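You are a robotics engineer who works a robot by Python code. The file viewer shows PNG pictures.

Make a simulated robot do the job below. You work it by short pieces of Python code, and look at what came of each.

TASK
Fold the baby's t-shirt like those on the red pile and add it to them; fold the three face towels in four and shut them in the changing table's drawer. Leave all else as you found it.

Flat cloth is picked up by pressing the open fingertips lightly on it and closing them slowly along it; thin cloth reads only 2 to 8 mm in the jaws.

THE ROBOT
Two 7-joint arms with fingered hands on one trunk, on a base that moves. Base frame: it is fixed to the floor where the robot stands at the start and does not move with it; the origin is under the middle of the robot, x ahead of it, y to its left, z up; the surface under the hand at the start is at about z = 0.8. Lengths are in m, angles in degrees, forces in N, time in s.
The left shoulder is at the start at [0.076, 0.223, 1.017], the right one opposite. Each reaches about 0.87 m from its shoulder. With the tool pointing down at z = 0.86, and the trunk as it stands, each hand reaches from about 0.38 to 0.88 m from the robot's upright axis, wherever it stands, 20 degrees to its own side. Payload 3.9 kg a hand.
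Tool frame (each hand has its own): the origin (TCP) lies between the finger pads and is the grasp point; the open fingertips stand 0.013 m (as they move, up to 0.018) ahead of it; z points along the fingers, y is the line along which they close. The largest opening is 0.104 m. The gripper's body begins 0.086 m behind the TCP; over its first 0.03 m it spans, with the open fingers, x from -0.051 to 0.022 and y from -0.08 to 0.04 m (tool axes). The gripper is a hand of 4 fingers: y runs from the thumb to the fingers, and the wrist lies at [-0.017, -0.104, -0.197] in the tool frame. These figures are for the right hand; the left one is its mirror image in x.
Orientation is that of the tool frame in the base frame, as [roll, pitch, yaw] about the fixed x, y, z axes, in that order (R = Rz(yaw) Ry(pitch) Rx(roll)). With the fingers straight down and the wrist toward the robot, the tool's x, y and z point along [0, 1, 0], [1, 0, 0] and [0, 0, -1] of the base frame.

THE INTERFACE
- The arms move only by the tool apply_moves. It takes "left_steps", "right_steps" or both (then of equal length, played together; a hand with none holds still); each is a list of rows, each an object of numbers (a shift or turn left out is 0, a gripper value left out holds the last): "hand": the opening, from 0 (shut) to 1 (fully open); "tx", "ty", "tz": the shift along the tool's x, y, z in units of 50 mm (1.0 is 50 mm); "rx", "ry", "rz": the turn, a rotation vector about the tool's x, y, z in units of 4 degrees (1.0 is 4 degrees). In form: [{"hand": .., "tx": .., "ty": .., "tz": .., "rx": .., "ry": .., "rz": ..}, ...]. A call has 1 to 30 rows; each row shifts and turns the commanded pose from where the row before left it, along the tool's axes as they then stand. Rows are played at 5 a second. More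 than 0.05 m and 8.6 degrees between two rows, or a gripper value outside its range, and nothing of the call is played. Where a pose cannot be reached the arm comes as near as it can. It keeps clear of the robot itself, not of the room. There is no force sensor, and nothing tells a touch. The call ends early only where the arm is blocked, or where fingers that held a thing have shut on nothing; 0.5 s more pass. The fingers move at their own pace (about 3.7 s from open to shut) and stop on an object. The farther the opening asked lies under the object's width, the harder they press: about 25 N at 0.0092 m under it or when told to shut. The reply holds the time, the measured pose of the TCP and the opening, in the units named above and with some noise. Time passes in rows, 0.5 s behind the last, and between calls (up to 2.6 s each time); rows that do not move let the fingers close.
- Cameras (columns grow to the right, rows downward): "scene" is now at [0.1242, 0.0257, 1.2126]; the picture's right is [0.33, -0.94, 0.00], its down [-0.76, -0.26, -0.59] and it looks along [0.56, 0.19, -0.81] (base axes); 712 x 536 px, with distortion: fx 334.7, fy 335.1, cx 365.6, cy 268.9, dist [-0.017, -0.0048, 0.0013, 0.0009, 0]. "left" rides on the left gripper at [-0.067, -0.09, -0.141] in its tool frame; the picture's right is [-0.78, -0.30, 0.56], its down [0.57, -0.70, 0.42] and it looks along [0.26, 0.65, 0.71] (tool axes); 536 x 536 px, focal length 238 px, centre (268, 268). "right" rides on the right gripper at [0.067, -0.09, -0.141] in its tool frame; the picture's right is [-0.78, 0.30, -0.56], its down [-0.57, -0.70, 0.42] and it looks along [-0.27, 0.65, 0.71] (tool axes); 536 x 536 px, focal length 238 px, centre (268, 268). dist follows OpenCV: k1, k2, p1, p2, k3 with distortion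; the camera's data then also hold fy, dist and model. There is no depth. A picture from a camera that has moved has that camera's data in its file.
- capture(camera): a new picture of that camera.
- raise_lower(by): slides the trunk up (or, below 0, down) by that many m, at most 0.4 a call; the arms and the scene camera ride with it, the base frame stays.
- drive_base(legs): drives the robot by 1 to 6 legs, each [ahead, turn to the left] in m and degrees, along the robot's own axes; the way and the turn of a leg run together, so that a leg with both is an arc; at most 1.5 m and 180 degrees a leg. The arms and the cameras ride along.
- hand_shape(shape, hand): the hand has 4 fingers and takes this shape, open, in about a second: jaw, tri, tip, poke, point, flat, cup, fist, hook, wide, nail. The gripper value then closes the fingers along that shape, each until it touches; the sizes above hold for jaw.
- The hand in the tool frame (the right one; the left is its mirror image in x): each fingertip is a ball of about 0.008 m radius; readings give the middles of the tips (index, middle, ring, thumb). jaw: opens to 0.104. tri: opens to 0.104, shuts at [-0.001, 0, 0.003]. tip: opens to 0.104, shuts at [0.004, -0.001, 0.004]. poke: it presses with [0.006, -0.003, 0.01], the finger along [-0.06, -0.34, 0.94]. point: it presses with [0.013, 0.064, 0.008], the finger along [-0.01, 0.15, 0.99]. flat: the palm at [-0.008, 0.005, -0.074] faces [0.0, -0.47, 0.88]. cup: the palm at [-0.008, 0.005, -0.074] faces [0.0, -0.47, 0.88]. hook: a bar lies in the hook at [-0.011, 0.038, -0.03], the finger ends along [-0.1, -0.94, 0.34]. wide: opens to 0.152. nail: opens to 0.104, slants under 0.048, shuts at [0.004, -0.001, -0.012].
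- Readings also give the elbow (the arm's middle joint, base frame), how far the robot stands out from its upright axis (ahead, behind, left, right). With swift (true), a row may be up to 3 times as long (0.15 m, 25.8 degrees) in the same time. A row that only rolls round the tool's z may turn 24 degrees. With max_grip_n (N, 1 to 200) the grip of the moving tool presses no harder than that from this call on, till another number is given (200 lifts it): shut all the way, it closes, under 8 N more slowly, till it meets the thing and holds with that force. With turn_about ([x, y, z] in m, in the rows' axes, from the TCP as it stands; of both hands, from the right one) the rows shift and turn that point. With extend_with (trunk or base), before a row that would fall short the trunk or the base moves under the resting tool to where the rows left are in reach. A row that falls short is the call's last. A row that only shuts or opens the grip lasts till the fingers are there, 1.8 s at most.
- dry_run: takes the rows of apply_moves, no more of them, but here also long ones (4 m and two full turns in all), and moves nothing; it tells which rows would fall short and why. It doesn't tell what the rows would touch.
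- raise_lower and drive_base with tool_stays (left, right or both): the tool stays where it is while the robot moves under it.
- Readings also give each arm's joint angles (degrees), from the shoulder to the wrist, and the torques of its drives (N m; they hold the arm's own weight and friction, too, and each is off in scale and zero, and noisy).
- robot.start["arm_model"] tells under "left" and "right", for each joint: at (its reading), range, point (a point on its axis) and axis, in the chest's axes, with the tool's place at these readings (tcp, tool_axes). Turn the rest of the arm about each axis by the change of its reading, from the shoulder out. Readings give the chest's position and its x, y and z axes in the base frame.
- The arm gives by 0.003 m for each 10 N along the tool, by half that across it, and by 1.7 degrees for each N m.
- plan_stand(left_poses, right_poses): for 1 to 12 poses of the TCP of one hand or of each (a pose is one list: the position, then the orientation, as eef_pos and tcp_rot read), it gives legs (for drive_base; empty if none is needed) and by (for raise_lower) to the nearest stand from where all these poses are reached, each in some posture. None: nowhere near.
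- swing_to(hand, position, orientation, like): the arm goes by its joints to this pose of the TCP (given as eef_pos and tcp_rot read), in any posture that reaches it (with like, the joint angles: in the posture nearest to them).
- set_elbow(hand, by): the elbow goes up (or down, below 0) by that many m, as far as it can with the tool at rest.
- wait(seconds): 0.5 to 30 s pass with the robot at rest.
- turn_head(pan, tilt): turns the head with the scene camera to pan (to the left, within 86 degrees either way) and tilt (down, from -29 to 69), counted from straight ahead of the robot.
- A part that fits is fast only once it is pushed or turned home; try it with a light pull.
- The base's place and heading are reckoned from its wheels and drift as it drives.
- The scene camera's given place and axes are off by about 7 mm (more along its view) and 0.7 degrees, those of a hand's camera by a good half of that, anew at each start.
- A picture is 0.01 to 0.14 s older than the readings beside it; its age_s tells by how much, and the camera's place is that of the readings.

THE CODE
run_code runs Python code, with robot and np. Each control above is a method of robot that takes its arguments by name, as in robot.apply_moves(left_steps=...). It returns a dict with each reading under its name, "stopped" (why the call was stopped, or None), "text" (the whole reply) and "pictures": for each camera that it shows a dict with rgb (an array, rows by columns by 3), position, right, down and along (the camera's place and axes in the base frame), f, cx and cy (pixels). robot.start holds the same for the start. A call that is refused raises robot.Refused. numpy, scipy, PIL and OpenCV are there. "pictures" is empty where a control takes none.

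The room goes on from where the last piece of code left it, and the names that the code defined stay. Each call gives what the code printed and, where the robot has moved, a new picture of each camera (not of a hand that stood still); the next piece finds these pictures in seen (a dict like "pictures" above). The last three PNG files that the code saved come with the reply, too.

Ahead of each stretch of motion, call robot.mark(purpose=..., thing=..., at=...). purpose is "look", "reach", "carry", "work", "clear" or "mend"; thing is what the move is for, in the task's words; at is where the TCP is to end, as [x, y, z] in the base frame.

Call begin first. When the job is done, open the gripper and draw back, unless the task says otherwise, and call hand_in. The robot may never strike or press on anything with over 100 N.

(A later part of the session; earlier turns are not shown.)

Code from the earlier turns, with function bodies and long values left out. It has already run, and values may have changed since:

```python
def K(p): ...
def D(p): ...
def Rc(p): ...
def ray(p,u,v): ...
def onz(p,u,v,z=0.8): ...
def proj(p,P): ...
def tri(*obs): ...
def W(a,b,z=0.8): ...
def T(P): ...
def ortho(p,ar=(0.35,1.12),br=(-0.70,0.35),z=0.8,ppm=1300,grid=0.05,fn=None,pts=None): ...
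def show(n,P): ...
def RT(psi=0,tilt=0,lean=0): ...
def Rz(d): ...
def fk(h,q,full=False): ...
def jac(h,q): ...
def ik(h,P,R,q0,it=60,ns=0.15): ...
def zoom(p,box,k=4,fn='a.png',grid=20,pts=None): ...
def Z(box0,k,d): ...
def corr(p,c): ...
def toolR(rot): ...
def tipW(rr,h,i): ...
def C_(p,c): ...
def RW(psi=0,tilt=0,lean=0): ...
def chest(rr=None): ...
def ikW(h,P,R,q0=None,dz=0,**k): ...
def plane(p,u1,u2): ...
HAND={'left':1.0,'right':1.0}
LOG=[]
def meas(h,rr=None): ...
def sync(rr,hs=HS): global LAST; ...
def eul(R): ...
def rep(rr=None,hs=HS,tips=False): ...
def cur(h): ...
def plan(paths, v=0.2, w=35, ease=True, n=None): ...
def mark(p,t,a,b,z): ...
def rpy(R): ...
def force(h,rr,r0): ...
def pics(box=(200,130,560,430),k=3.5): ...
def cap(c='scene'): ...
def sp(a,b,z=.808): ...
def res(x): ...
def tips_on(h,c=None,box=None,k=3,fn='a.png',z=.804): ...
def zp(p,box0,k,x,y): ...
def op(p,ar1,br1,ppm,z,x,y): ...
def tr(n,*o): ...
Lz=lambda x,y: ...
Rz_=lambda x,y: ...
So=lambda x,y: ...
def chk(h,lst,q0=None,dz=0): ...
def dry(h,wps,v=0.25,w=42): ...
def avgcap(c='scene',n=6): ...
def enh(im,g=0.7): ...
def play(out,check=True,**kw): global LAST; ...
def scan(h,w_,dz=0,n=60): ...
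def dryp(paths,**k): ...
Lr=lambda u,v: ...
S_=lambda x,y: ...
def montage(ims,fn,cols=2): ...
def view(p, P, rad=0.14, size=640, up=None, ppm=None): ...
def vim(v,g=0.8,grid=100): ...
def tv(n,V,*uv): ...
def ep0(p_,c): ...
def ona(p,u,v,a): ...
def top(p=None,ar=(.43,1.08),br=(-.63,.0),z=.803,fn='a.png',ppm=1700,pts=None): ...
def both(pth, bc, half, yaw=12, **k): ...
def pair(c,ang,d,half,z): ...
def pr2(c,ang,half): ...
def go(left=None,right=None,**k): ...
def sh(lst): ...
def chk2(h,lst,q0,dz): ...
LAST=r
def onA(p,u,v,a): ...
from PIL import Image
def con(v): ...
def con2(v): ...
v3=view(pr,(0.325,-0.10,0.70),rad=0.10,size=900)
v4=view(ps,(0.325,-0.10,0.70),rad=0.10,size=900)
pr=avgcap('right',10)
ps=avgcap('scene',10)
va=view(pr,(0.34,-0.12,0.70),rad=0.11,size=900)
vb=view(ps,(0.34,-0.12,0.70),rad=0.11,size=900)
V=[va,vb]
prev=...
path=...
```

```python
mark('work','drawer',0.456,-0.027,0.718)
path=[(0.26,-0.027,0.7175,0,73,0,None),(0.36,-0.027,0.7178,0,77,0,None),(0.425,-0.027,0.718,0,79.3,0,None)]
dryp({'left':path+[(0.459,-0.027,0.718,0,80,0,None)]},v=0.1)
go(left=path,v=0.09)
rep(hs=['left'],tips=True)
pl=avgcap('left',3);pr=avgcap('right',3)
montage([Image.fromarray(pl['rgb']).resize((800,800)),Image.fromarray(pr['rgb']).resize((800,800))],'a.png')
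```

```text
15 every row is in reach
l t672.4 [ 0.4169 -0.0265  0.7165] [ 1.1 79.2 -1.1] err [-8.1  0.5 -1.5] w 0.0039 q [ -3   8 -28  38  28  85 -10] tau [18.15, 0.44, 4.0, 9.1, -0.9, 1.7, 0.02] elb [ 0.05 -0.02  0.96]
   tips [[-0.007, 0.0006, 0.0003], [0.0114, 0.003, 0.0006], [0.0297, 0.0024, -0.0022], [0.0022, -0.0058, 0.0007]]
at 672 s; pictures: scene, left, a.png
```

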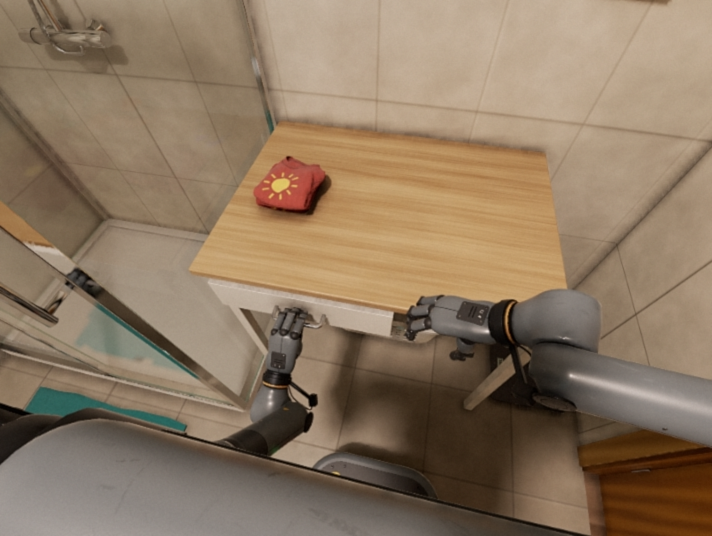

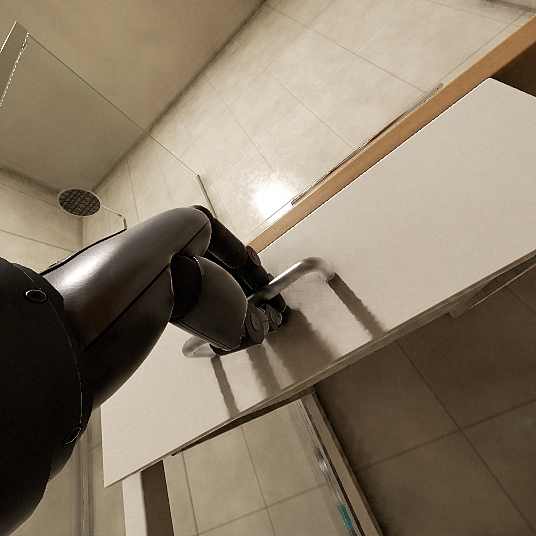

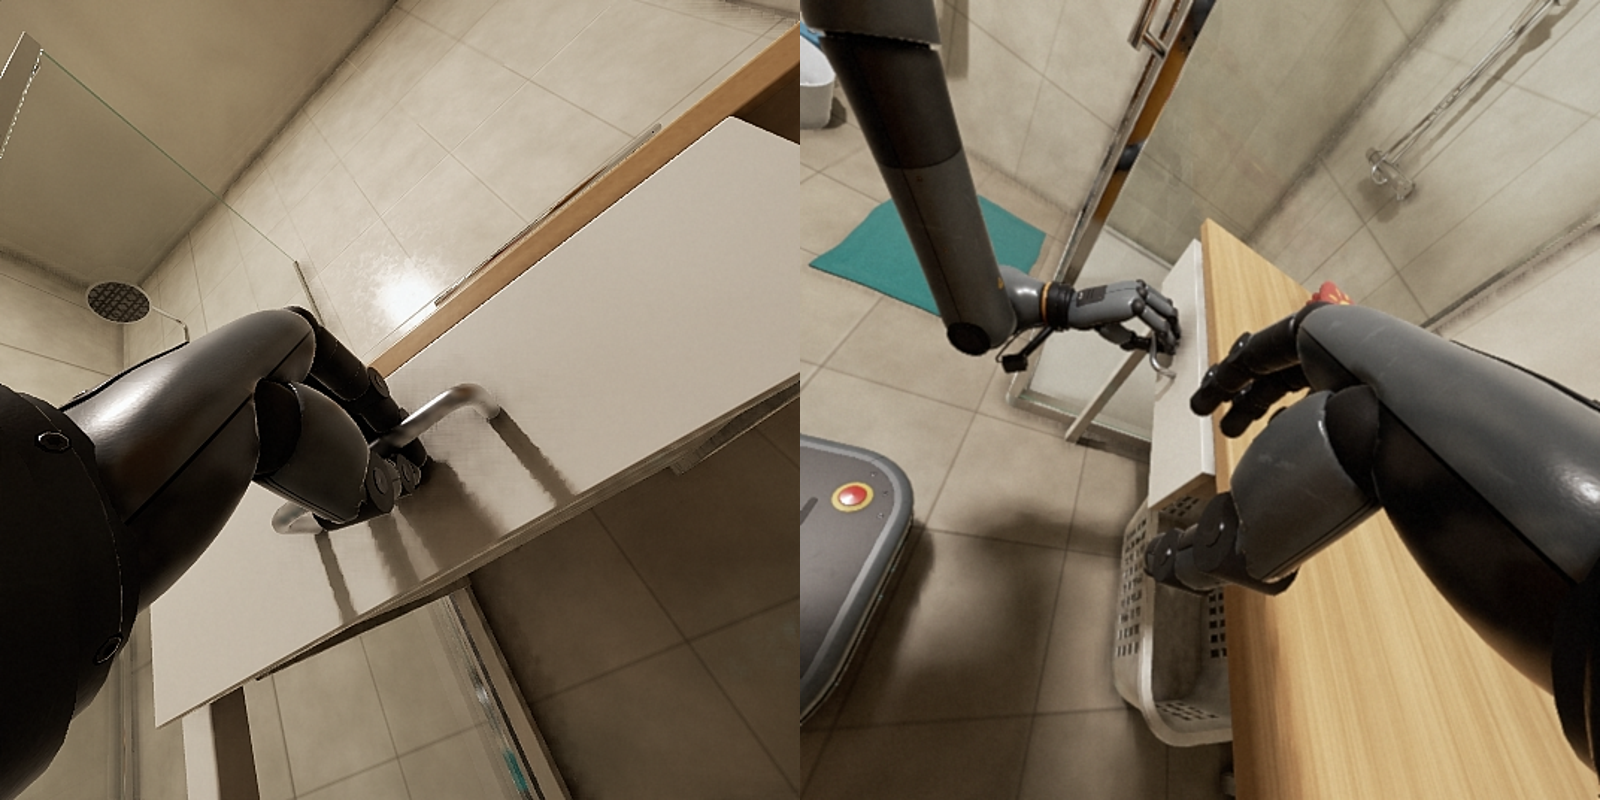

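```python
import inspect
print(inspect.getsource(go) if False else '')
rep()
for a in (0.46,0.47,0.48):
    try:
        print(a, dryp({'left':[(a,-0.027,0.718,0,80,None,None)]},v=0.05))
    except Exception as e:
        print(a,'ERR',e)
ps=avgcap('scene',2); pr=avgcap('right',2); pl=avgcap('left',2)
from PIL import Image
Image.fromarray(ps['rgb']).save('s.png');Image.fromarray(pr['rgb']).save('r.png');Image.fromarray(pl['rgb']).save('l.png')
```

```text
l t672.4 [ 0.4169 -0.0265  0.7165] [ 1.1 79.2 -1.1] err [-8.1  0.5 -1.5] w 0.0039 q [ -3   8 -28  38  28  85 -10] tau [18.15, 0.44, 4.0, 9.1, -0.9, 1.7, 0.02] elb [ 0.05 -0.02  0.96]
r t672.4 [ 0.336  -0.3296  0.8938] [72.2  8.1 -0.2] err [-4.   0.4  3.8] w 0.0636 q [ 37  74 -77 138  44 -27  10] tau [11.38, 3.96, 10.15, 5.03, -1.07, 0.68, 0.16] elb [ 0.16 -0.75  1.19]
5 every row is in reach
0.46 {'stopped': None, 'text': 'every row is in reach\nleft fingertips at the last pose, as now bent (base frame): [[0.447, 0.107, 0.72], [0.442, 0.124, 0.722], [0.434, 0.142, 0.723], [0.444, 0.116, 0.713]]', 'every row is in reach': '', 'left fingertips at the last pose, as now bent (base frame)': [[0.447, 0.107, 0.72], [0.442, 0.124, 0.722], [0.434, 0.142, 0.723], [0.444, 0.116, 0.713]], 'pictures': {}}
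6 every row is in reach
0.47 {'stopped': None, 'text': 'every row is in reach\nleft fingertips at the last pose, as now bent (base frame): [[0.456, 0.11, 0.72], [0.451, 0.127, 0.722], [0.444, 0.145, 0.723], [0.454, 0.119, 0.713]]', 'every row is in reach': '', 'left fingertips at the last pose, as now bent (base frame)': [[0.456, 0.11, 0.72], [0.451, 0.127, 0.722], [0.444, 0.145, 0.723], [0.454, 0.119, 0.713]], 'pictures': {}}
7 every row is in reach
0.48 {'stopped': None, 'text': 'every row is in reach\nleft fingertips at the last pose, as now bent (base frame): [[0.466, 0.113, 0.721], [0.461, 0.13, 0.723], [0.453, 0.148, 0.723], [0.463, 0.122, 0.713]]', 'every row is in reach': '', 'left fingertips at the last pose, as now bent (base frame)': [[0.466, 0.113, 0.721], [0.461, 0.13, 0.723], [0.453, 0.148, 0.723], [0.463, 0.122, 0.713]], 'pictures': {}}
at 672 s; pictures: scene, s.png, r.png, l.png
```

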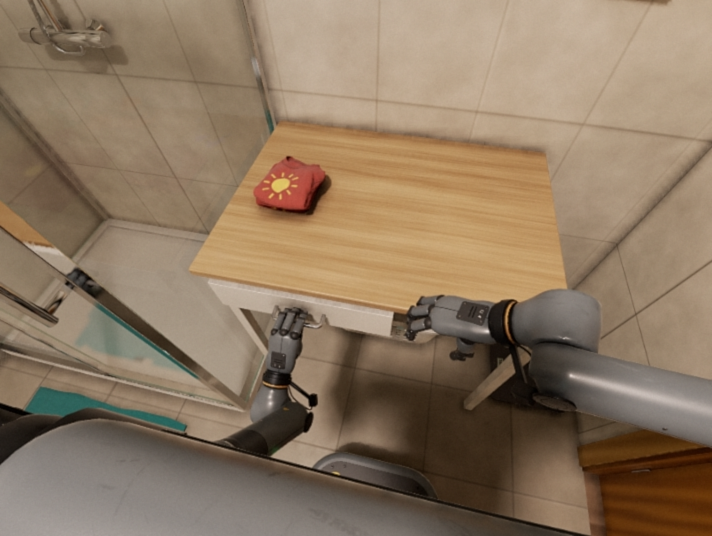

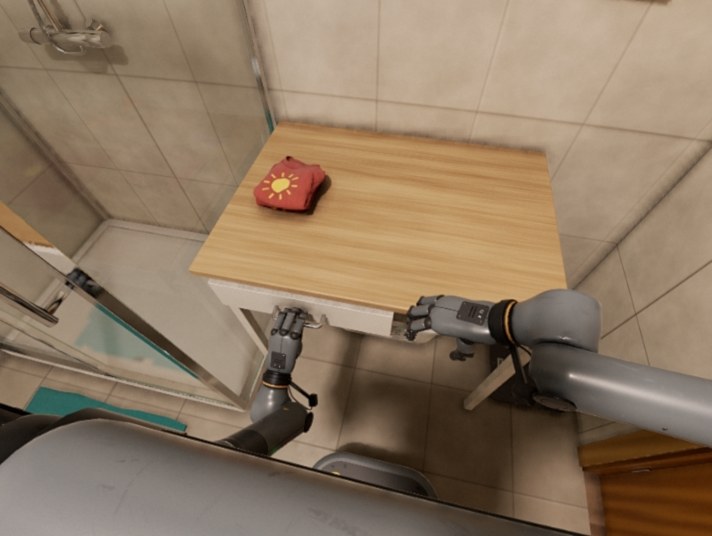

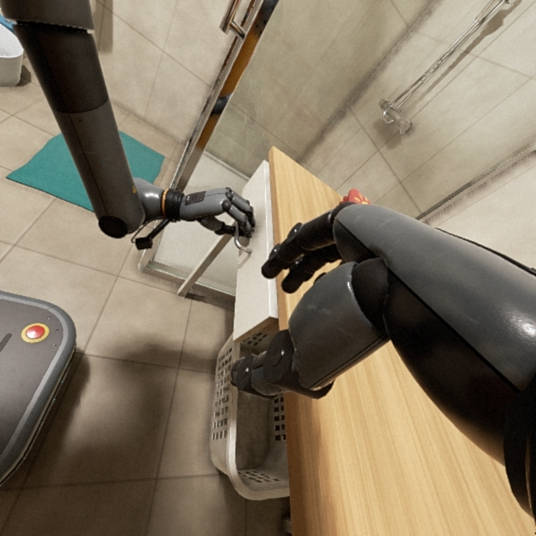

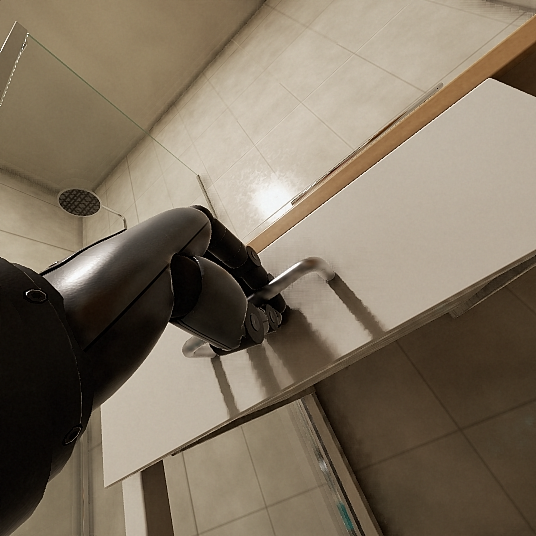

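```python
mark('work','drawer',0.468,-0.027,0.718)
r=go(left=[(0.468,-0.027,0.718,0,81,None,None)],v=0.04)
rep()
ps=avgcap('scene',2); pr=avgcap('right',2); pl=avgcap('left',2)
Image.fromarray(pr['rgb']).save('r.png')
```

```text
l t674.3 [ 0.4596 -0.0286  0.7168] [ 1.  80.8 -1.3] err [-8.4 -1.6 -1.2] w 0.0039 q [ 18  12 -83  25  87  99 -13] tau [24.02, 2.67, 4.76, -1.12, -1.17, 2.63, 0.21] elb [ 0.13 -0.02  0.98]
r t674.3 [ 0.3363 -0.3298  0.8935] [72.1  8.1 -0.2] err [-3.7  0.2  3.5] w 0.0636 q [ 37  75 -77 138  44 -27  10] tau [10.44, 3.76, 9.87, 4.83, -1.19, 0.71, 0.16] elb [ 0.16 -0.75  1.19]
at 674 s; pictures: scene, left, r.png
```

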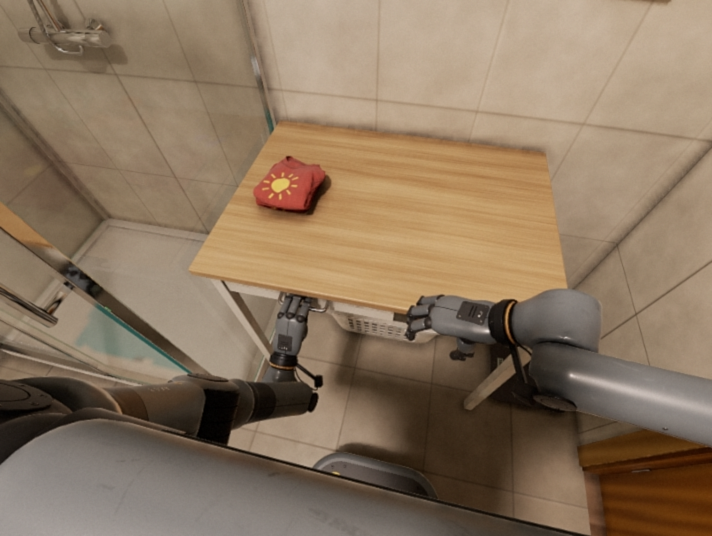

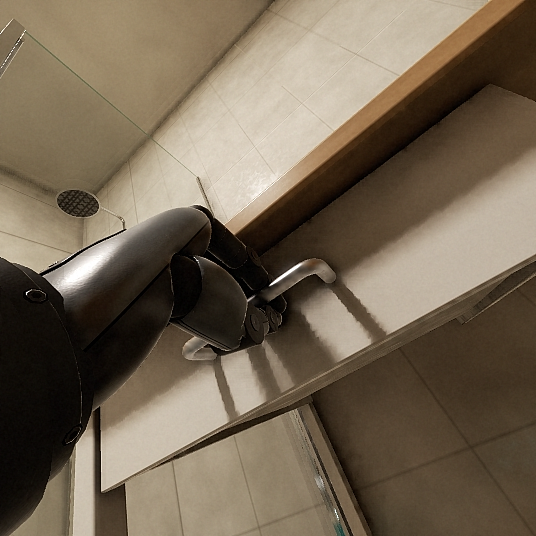

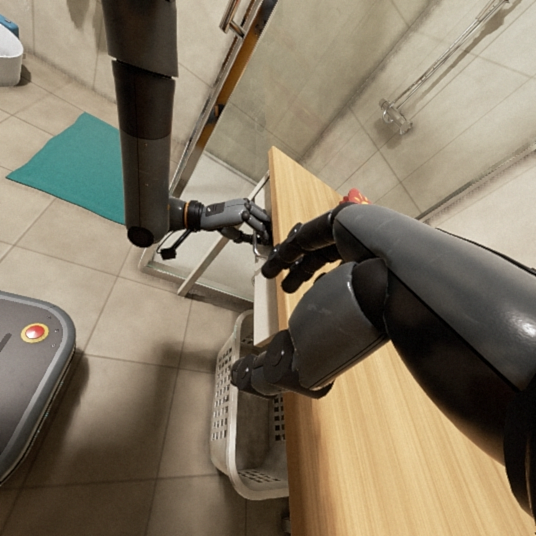

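```python
mark('work','drawer',0.478,-0.027,0.718)
r=go(left=[(0.479,-0.027,0.718,0,81,None,None)],v=0.025)
rep()
pr=avgcap('right',2); pl=avgcap('left',2)
Image.fromarray(pr['rgb']).save('r.png')
```

```text
left hand would fall short: row 2 (row 2: the arm is stretched; short by 0.004 m and 0.0 degrees; the last pose is in reach with the trunk moved by -0.1 m; with extend_with the robot looks for a place from which the rows are in reach)
left fingertips at the last pose, as now bent (base frame): [[0.466, 0.113, 0.72], [0.46, 0.13, 0.723], [0.452, 0.148, 0.723], [0.462, 0.121, 0.713]]
Traceback (most recent call last):
  File "code251", line 2, in <module>
    r=go(left=[(0.479,-0.027,0.718,0,81,None,None)],v=0.025)
  File "code138", line 12, in go
    return _go(left=left,right=right,**k)
  File "code11", line 63, in go
    return play(plan({h:p for h,p in(('left',left),('right',right)) if p},v,w,ease,n),**kw)
  File "code40", line 10, in play
    if 'every row is in reach' not in d['text']: print(d['text'][:700]);raise RuntimeError('dry run fails at chunk %d'%i)
                                                                        ^^^^^^^^^^^^^^^^^^^^^^^^^^^^^^^^^^^^^^^^^^^^^^^^^
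RuntimeError: dry run fails at chunk 0
at 674 s; pictures: scene
```

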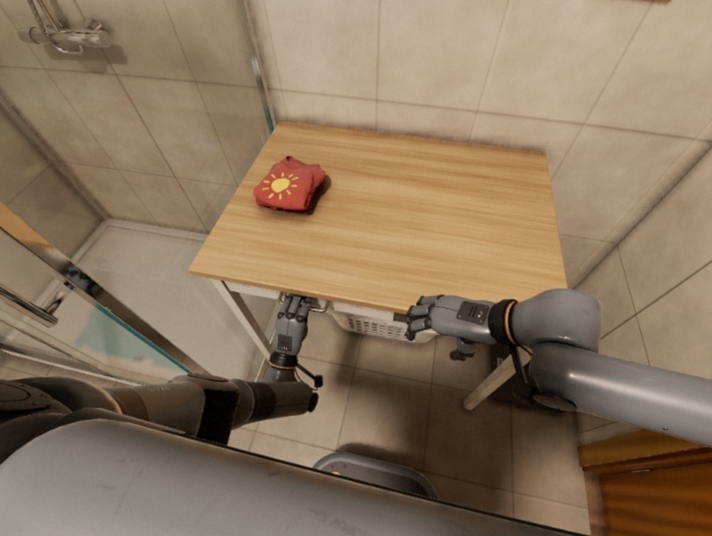

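```python
for tl in (80,79,78,77):
  for a in (0.479,0.485):
    d=dryp({'left':[(a,-0.027,0.718,0,tl,None,None)]},v=0.025)
    print(tl,a,d['text'][:90].replace('\n',' '))
pr=avgcap('right',3); pl=avgcap('left',3); ps=avgcap('scene',3)
def crop(p,box,s,fn):
    im=Image.fromarray(p['rgb']).crop(box); im=im.resize((im.width*s,im.height*s),Image.BICUBIC); im.save(fn)
crop(pr,(180,140,330,380),4,'r.png'); crop(pl,(60,200,400,536),3,'l.png'); crop(ps,(180,250,440,370),4,'s.png')
```

```text
4 every row is in reach
80 0.479 every row is in reach left fingertips at the last pose, as now bent (base frame): [[0.466,
5 every row is in reach
80 0.485 every row is in reach left fingertips at the last pose, as now bent (base frame): [[0.472,
4 every row is in reach
79 0.479 every row is in reach left fingertips at the last pose, as now bent (base frame): [[0.466,
5 every row is in reach
79 0.485 every row is in reach left fingertips at the last pose, as now bent (base frame): [[0.472,
4 every row is in reach
78 0.479 every row is in reach left fingertips at the last pose, as now bent (base frame): [[0.466,
5 every row is in reach
78 0.485 every row is in reach left fingertips at the last pose, as now bent (base frame): [[0.472,
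4 every row is in reach
77 0.479 every row is in reach left fingertips at the last pose, as now bent (base frame): [[0.466,
5 every row is in reach
77 0.485 every row is in reach left fingertips at the last pose, as now bent (base frame): [[0.472,
at 674 s; pictures: scene, r.png, l.png, s.png
```

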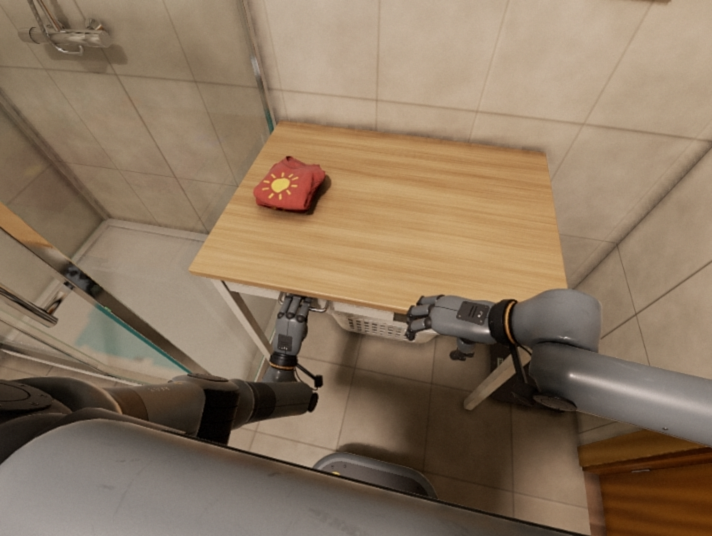

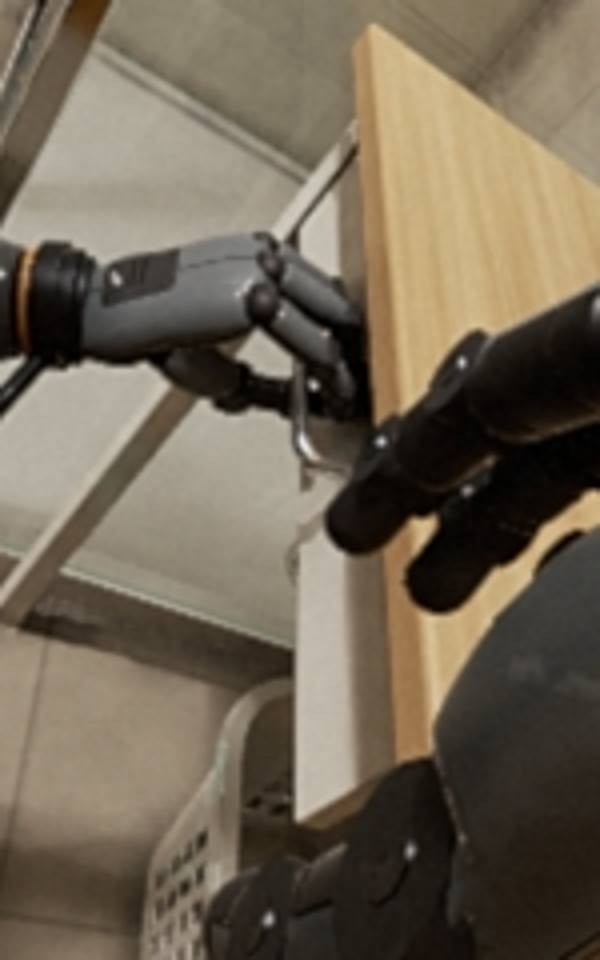

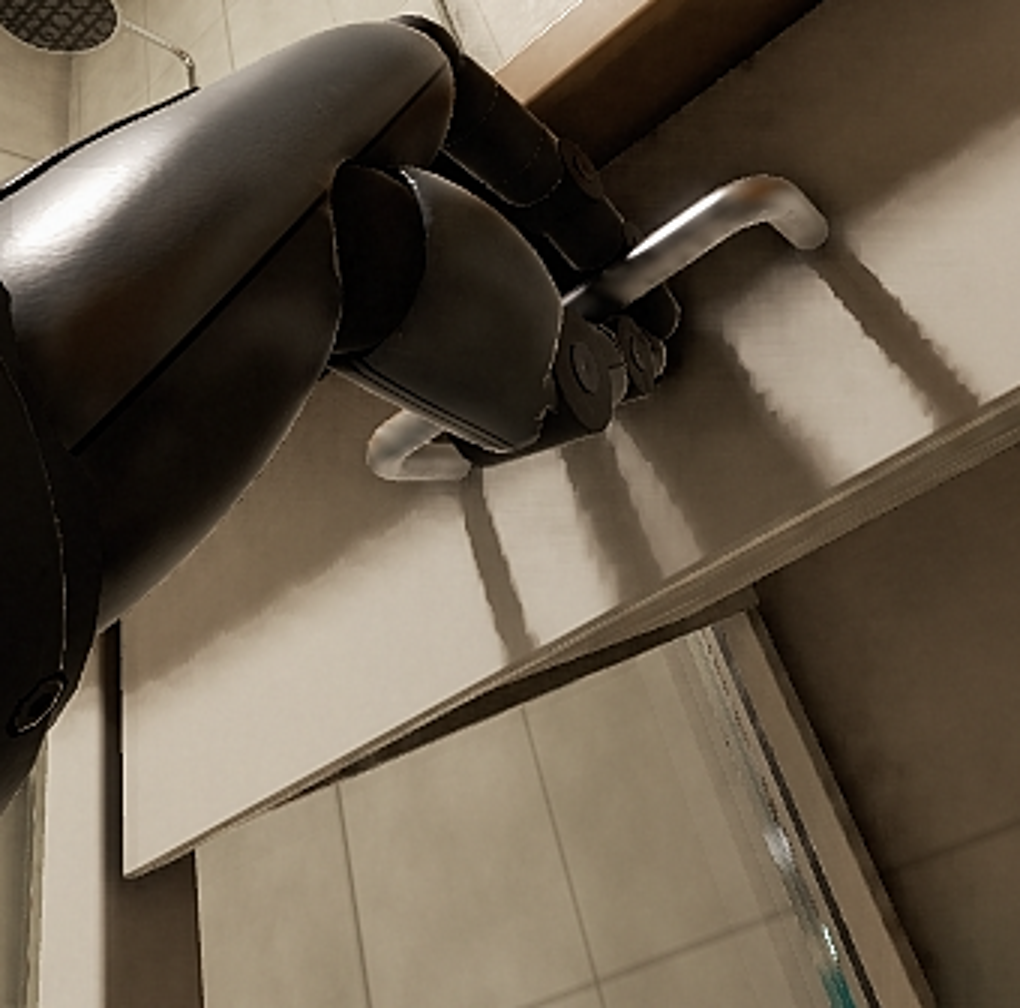

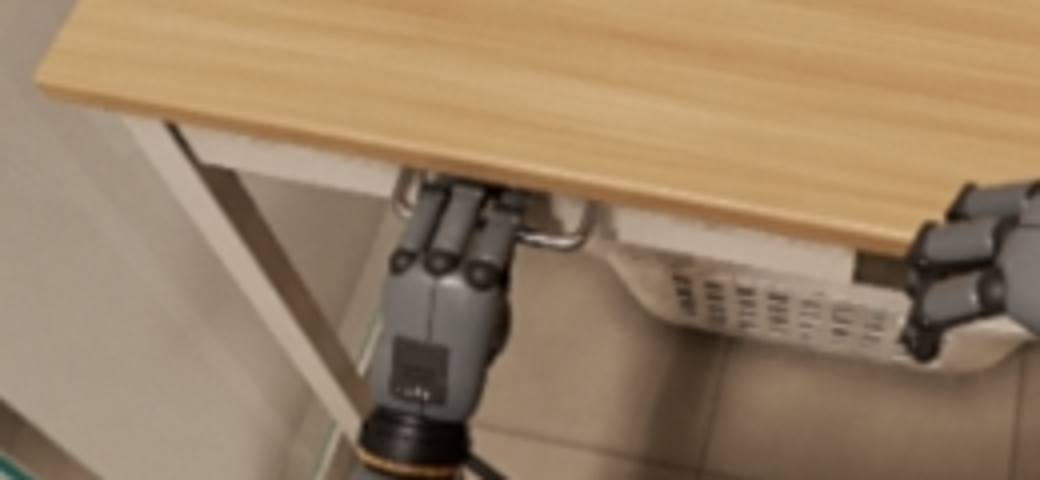

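```python
pl0=pl
mark('work','drawer',0.48,-0.027,0.718)
r=go(left=[(0.480,-0.027,0.718,0,79,None,None)],v=0.025)
rep()
pr=avgcap('right',3); pl=avgcap('left',3); ps=avgcap('scene',3)
crop(pr,(180,140,330,380),4,'r.png'); crop(pl,(60,200,400,536),3,'l.png'); crop(ps,(180,250,440,370),4,'s.png')
```

```text
l t675.8 [ 0.4715 -0.0285  0.7167] [ 2.3 79.5 -2.7] err [-8.5 -1.5 -1.3] w 0.0042 q [ 18  15 -81  30  85  96 -16] tau [24.81, 3.73, 6.99, 0.85, -1.43, 2.28, 0.1] elb [ 0.14 -0.    0.98]
r t675.8 [ 0.3364 -0.3294  0.8934] [72.2  8.1 -0.2] err [-3.6  0.6  3.4] w 0.0636 q [ 37  75 -77 138  44 -27  10] tau [10.66, 3.69, 9.99, 4.91, -1.05, 0.66, 0.15] elb [ 0.16 -0.75  1.19]
at 676 s; pictures: scene, left, r.png, l.png, s.png
```

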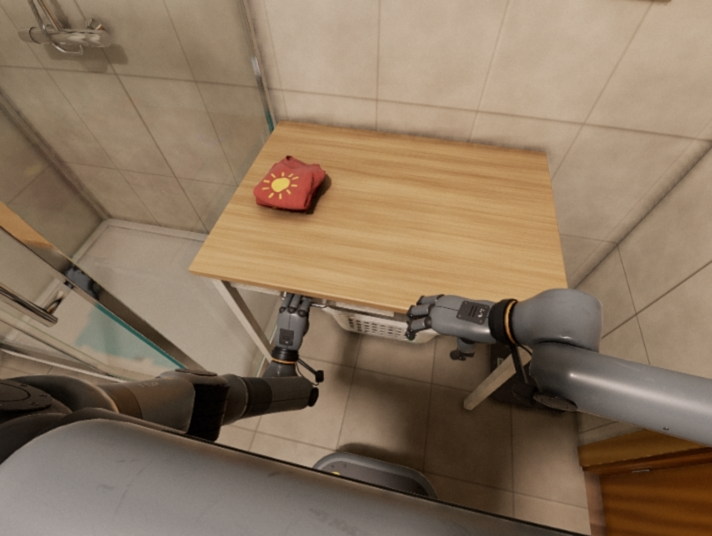

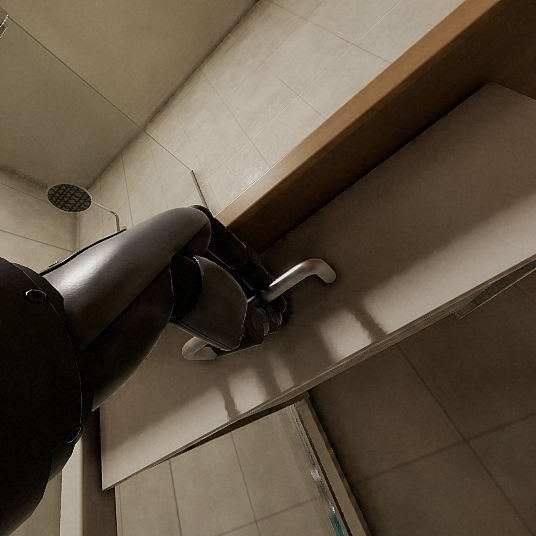

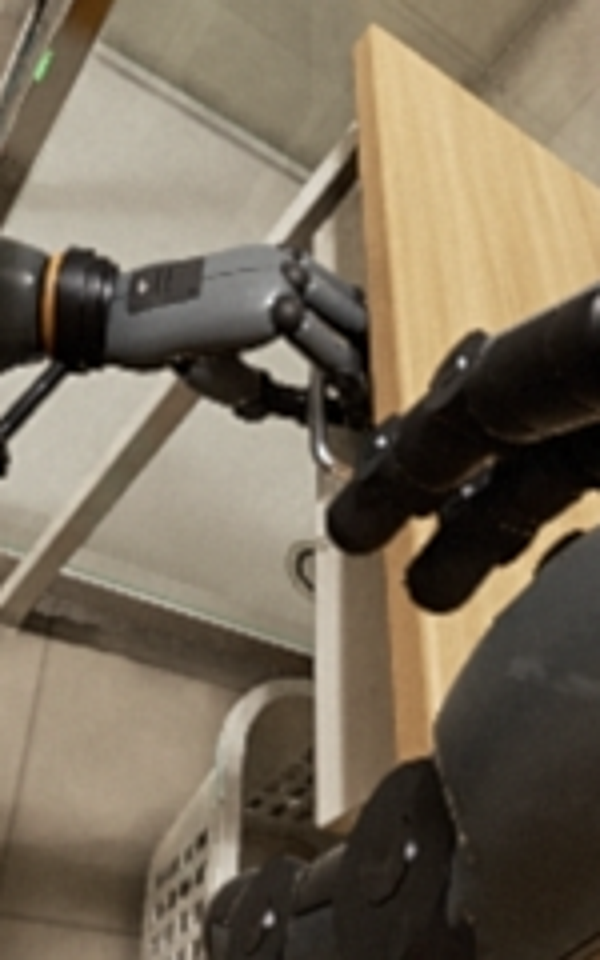

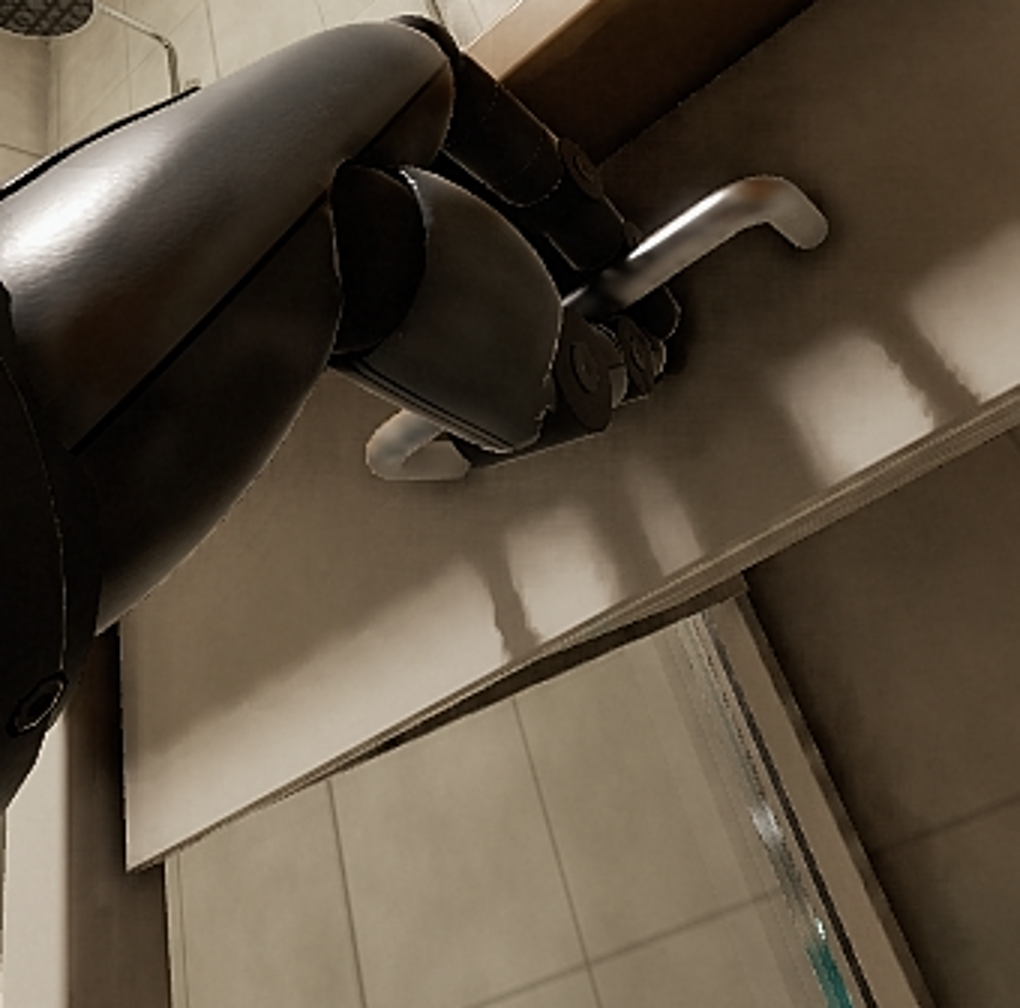

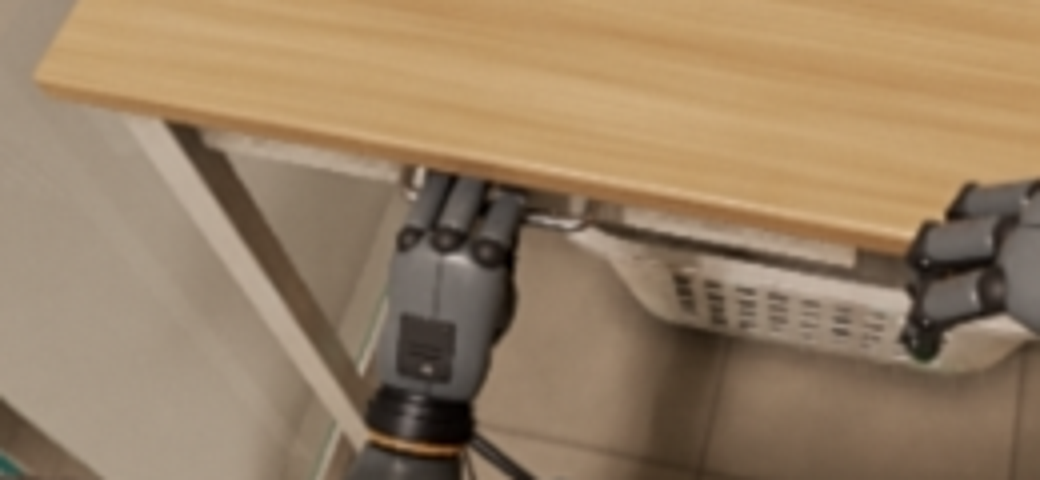

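```python
def ray_(p,u,v):
    A=onz(p,u,v,0.0) if True else None
    o=np.array(p['position']); d=A-o; d/=np.linalg.norm(d)
    if d@np.array(p['along'])<0: d=-d
    return o,d
def tri_(L):
    M=np.zeros((3,3));b=np.zeros(3)
    for p,u,v in L:
        o,d=ray_(p,u,v);Q=np.eye(3)-np.outer(d,d);M+=Q;b+=Q@o
    X=np.linalg.solve(M,b)
    res=[np.linalg.norm(np.cross(X-ray_(p,u,v)[0],ray_(p,u,v)[1])) for p,u,v in L]
    return T(X),np.round(res,4)
print('bend',tri_([(ps,323.75,306.25),(pr,260,253.75),(pl,311.7,265)]))
print('bend sc+r',tri_([(ps,323.75,306.25),(pr,260,253.75)]))
print('front lower right corner',tri_([(ps,180+855/4,250+267/4),(pr,180+317/4,140+827/4)]))
print('front lower left',tri_([(ps,180+205/4,250+147/4),(pl,60+128/3,200+870/3)]))
for z in (0.718,):
    print(T(onz(ps,323.75,306.25,z)),T(onz(pr,260,253.75,z)))
for a in (0.486,0.49,0.495):
  for tl in (79,77):
    d=dryp({'left':[(a,-0.027,0.718,0,tl,None,None)]},v=0.025)
    print(tl,a,d['text'][:90].replace('\n',' '))
```

```text
bend (array([ 0.45071163, -0.07836583,  0.71655729]), array([0.0031, 0.003 , 0.0009]))
bend sc+r (array([ 0.45346128, -0.07545548,  0.71169381]), array([0.0025, 0.0025]))
front lower right corner (array([ 0.4868993 , -0.24931711,  0.65879034]), array([0.0025, 0.0025]))
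front lower left (array([0.48081984, 0.20195306, 0.66315888]), array([0.0001, 0.0001]))
[ 0.4476041  -0.07669571  0.718     ] [ 0.45200305 -0.08182348  0.718     ]
3 every row is in reach
79 0.486 every row is in reach left fingertips at the last pose, as now bent (base frame): [[0.473,
3 every row is in reach
77 0.486 every row is in reach left fingertips at the last pose, as now bent (base frame): [[0.473,
4 every row is in reach
79 0.49 every row is in reach left fingertips at the last pose, as now bent (base frame): [[0.476,
4 every row is in reach
77 0.49 every row is in reach left fingertips at the last pose, as now bent (base frame): [[0.476,
5 every row is in reach
79 0.495 every row is in reach left fingertips at the last pose, as now bent (base frame): [[0.481,
5 every row is in reach
77 0.495 every row is in reach left fingertips at the last pose, as now bent (base frame): [[0.481,
at 676 s; pictures: scene
```

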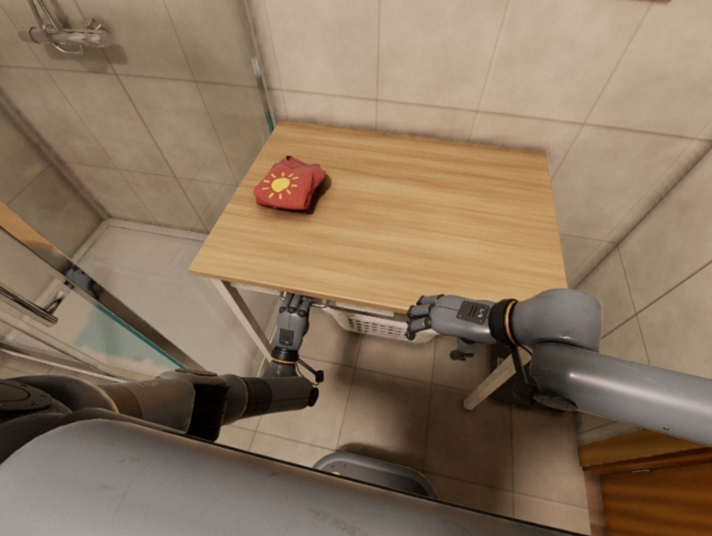

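```python
mark('work','drawer',0.487,-0.027,0.718)
r=go(left=[(0.487,-0.027,0.718,0,79,None,None)],v=0.02)
rep()
pr=avgcap('right',3); pl=avgcap('left',3); ps=avgcap('scene',3)
crop(pr,(180,140,330,380),4,'r.png'); crop(pl,(60,200,400,536),3,'l.png'); crop(ps,(180,250,440,370),4,'s.png')
```

```text
l t677.2 [ 0.4745 -0.0284  0.7163] [ 1.3 79.4 -1.6] err [-12.5  -1.4  -1.7] w 0.0042 q [ 19  12 -81  25  85  96 -13] tau [28.77, 4.06, 6.57, 0.03, -1.14, 1.48, -0.05] elb [ 0.14 -0.02  0.98]
r t677.2 [ 0.3354 -0.3294  0.8939] [72.2  8.1 -0.2] err [-4.6  0.6  3.9] w 0.0636 q [ 37  75 -77 138  44 -27  10] tau [10.92, 3.99, 10.02, 4.97, -1.09, 0.61, 0.19] elb [ 0.16 -0.75  1.19]
at 677 s; pictures: scene, r.png, l.png, s.png
```

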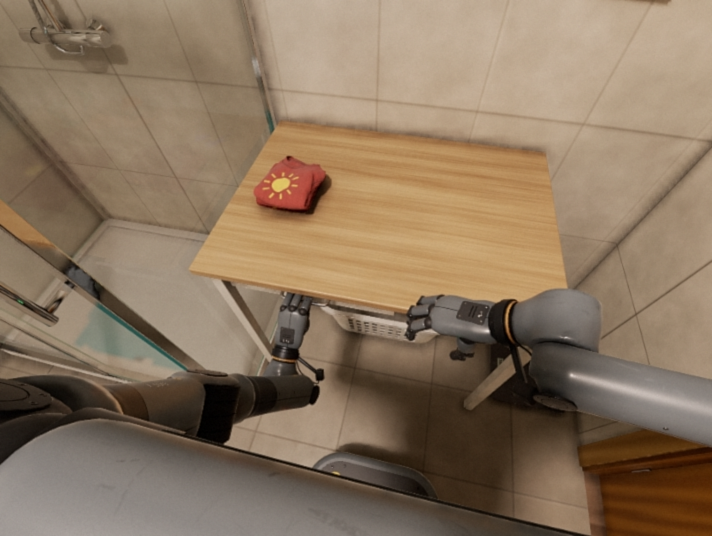

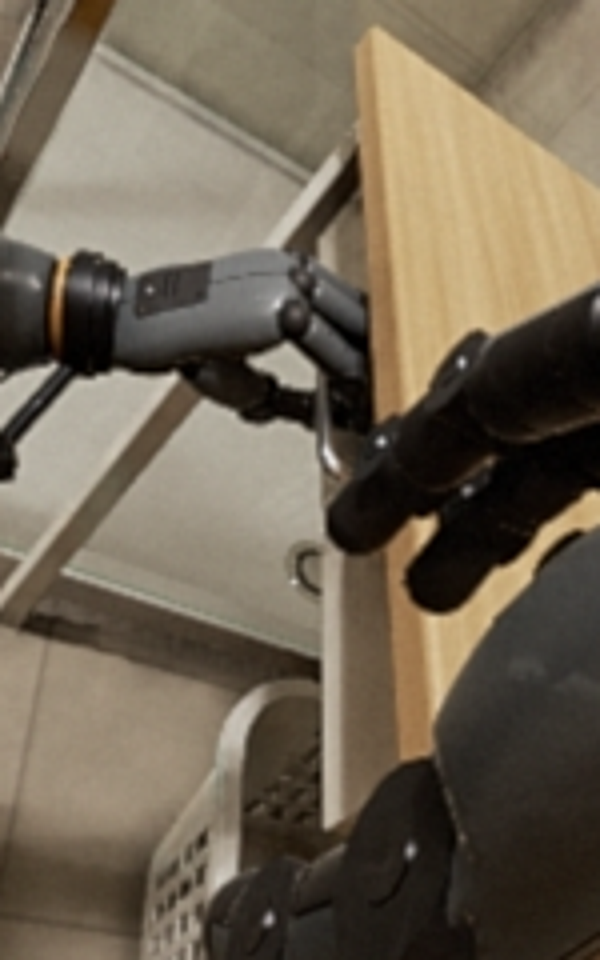

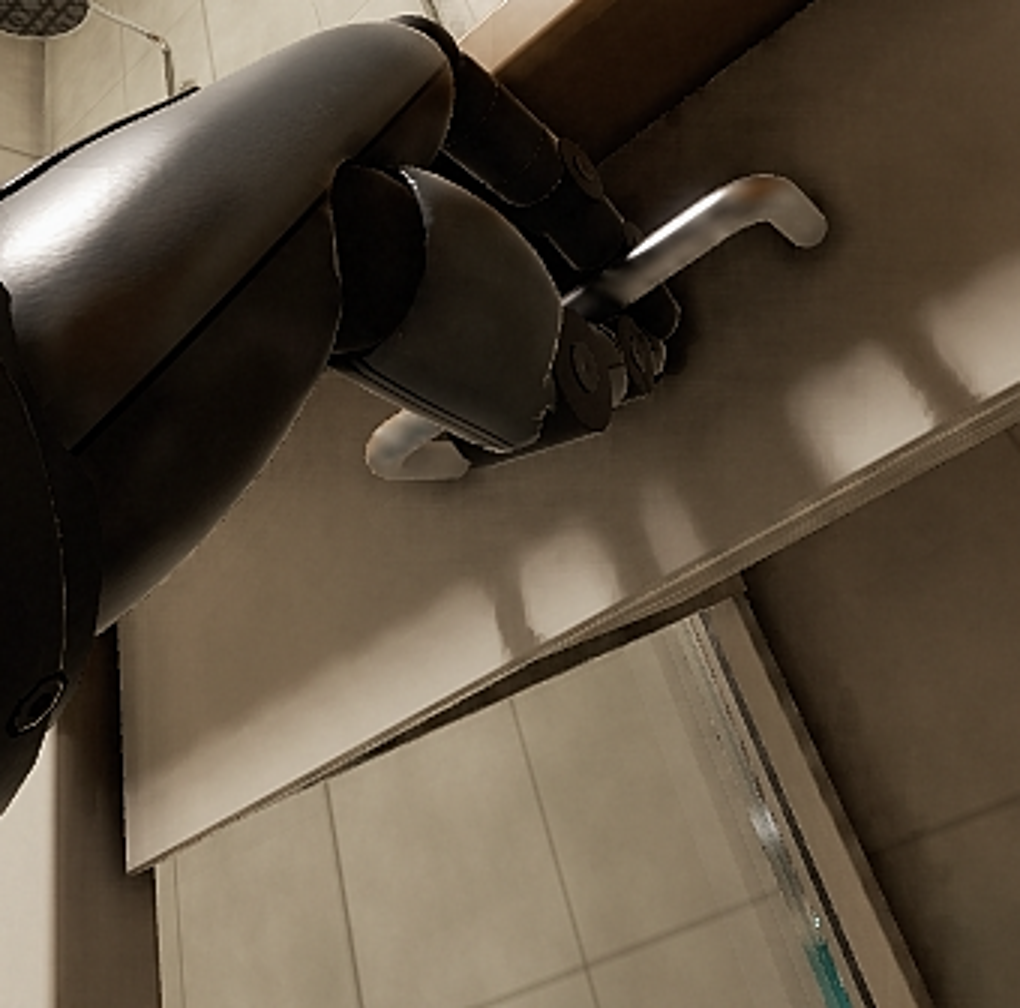

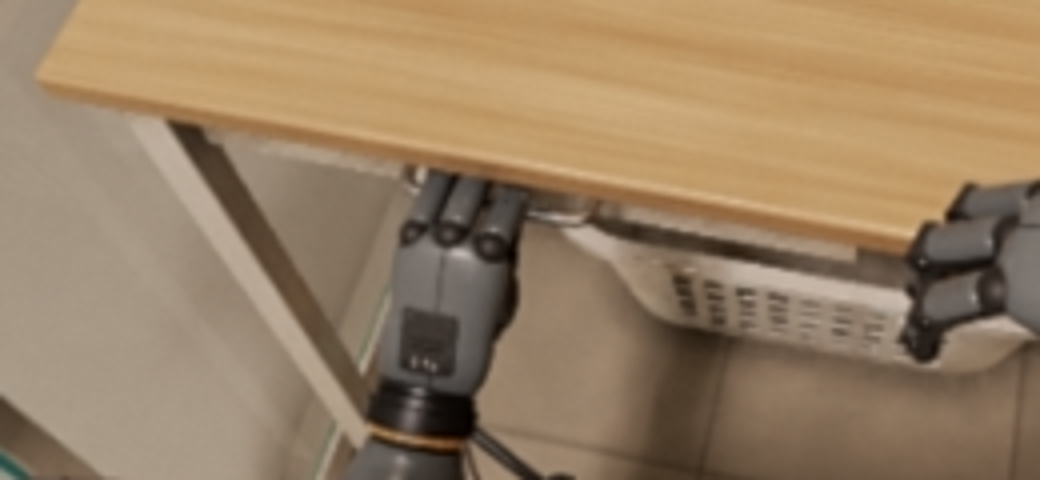

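```python
mark('clear','drawer',0.375,-0.027,0.728)
r=go(left=[(0.477,-0.027,0.718,0,79,None,0.25)],n=5)
rep(('left',)) if False else rep()
w=LAST['left']['opening'] if False else None
pl=avgcap('left',2); crop(pl,(60,150,400,480),3,'l.png')
```

```text
l t678.7 [ 0.4695 -0.0271  0.7141] [ 1.9 78.8 -2.1] err [-7.5 -0.1 -3.9] w 0.0246 q [ 17  16 -79  32  83  95 -16] tau [26.15, 2.73, 6.65, 1.33, -1.75, 3.28, 0.18] elb [ 0.13 -0.    0.98]
r t678.7 [ 0.3368 -0.329   0.8934] [72.2  8.1 -0.1] err [-3.2  1.   3.4] w 0.0636 q [ 37  75 -77 138  44 -27  10] tau [11.46, 4.38, 10.11, 5.14, -1.05, 0.63, 0.17] elb [ 0.16 -0.75  1.19]
at 679 s; pictures: scene, left, l.png
```

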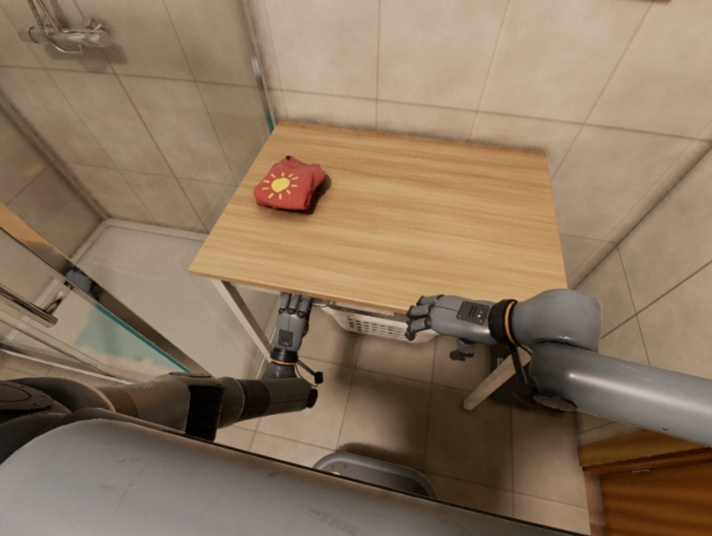

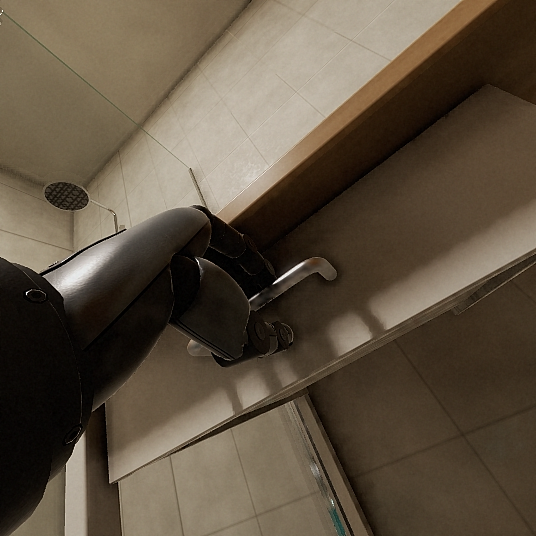

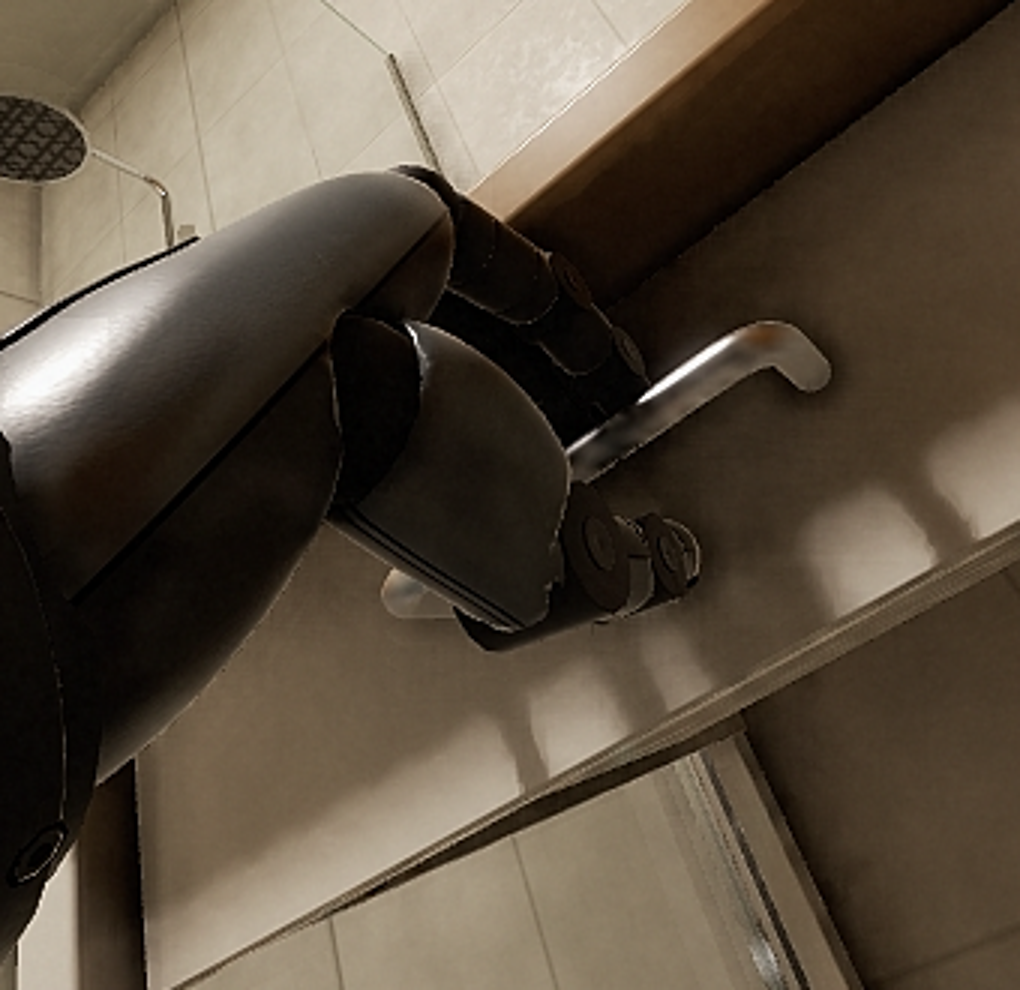

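```python
mark('clear','drawer',0.34,-0.035,0.745)
r=go(left=[(0.45,-0.027,0.718,0,78,None,0.27),(0.42,-0.027,0.722,0,76,None,0.3),(0.34,-0.035,0.745,0,68,None,0.5)],v=0.08)
rep()
pr=avgcap('right',3); pl=avgcap('left',3); ps=avgcap('scene',3)
crop(pr,(180,140,330,380),4,'r.png'); crop(ps,(180,250,440,370),4,'s.png'); crop(ps,(235,140,345,230),8,'p.png')
```

```text
l t681.1 [ 0.3372 -0.0354  0.746 ] [ 0.4 68.3 -0.5] err [-2.8 -0.4  1. ] w 0.0507 q [  2  46 -82  88  81  92 -41] tau [3.59, 3.59, 3.29, 3.26, -0.76, 0.66, 0.14] elb [0.05 0.14 1.03]
r t681.1 [ 0.3362 -0.33    0.8934] [72.2  8.1 -0.2] err [-3.8 -0.   3.4] w 0.0636 q [ 37  74 -77 138  44 -27  10] tau [10.76, 4.14, 10.4, 5.12, -1.12, 0.67, 0.16] elb [ 0.16 -0.75  1.19]
at 681 s; pictures: scene, left, r.png, s.png, p.png
```

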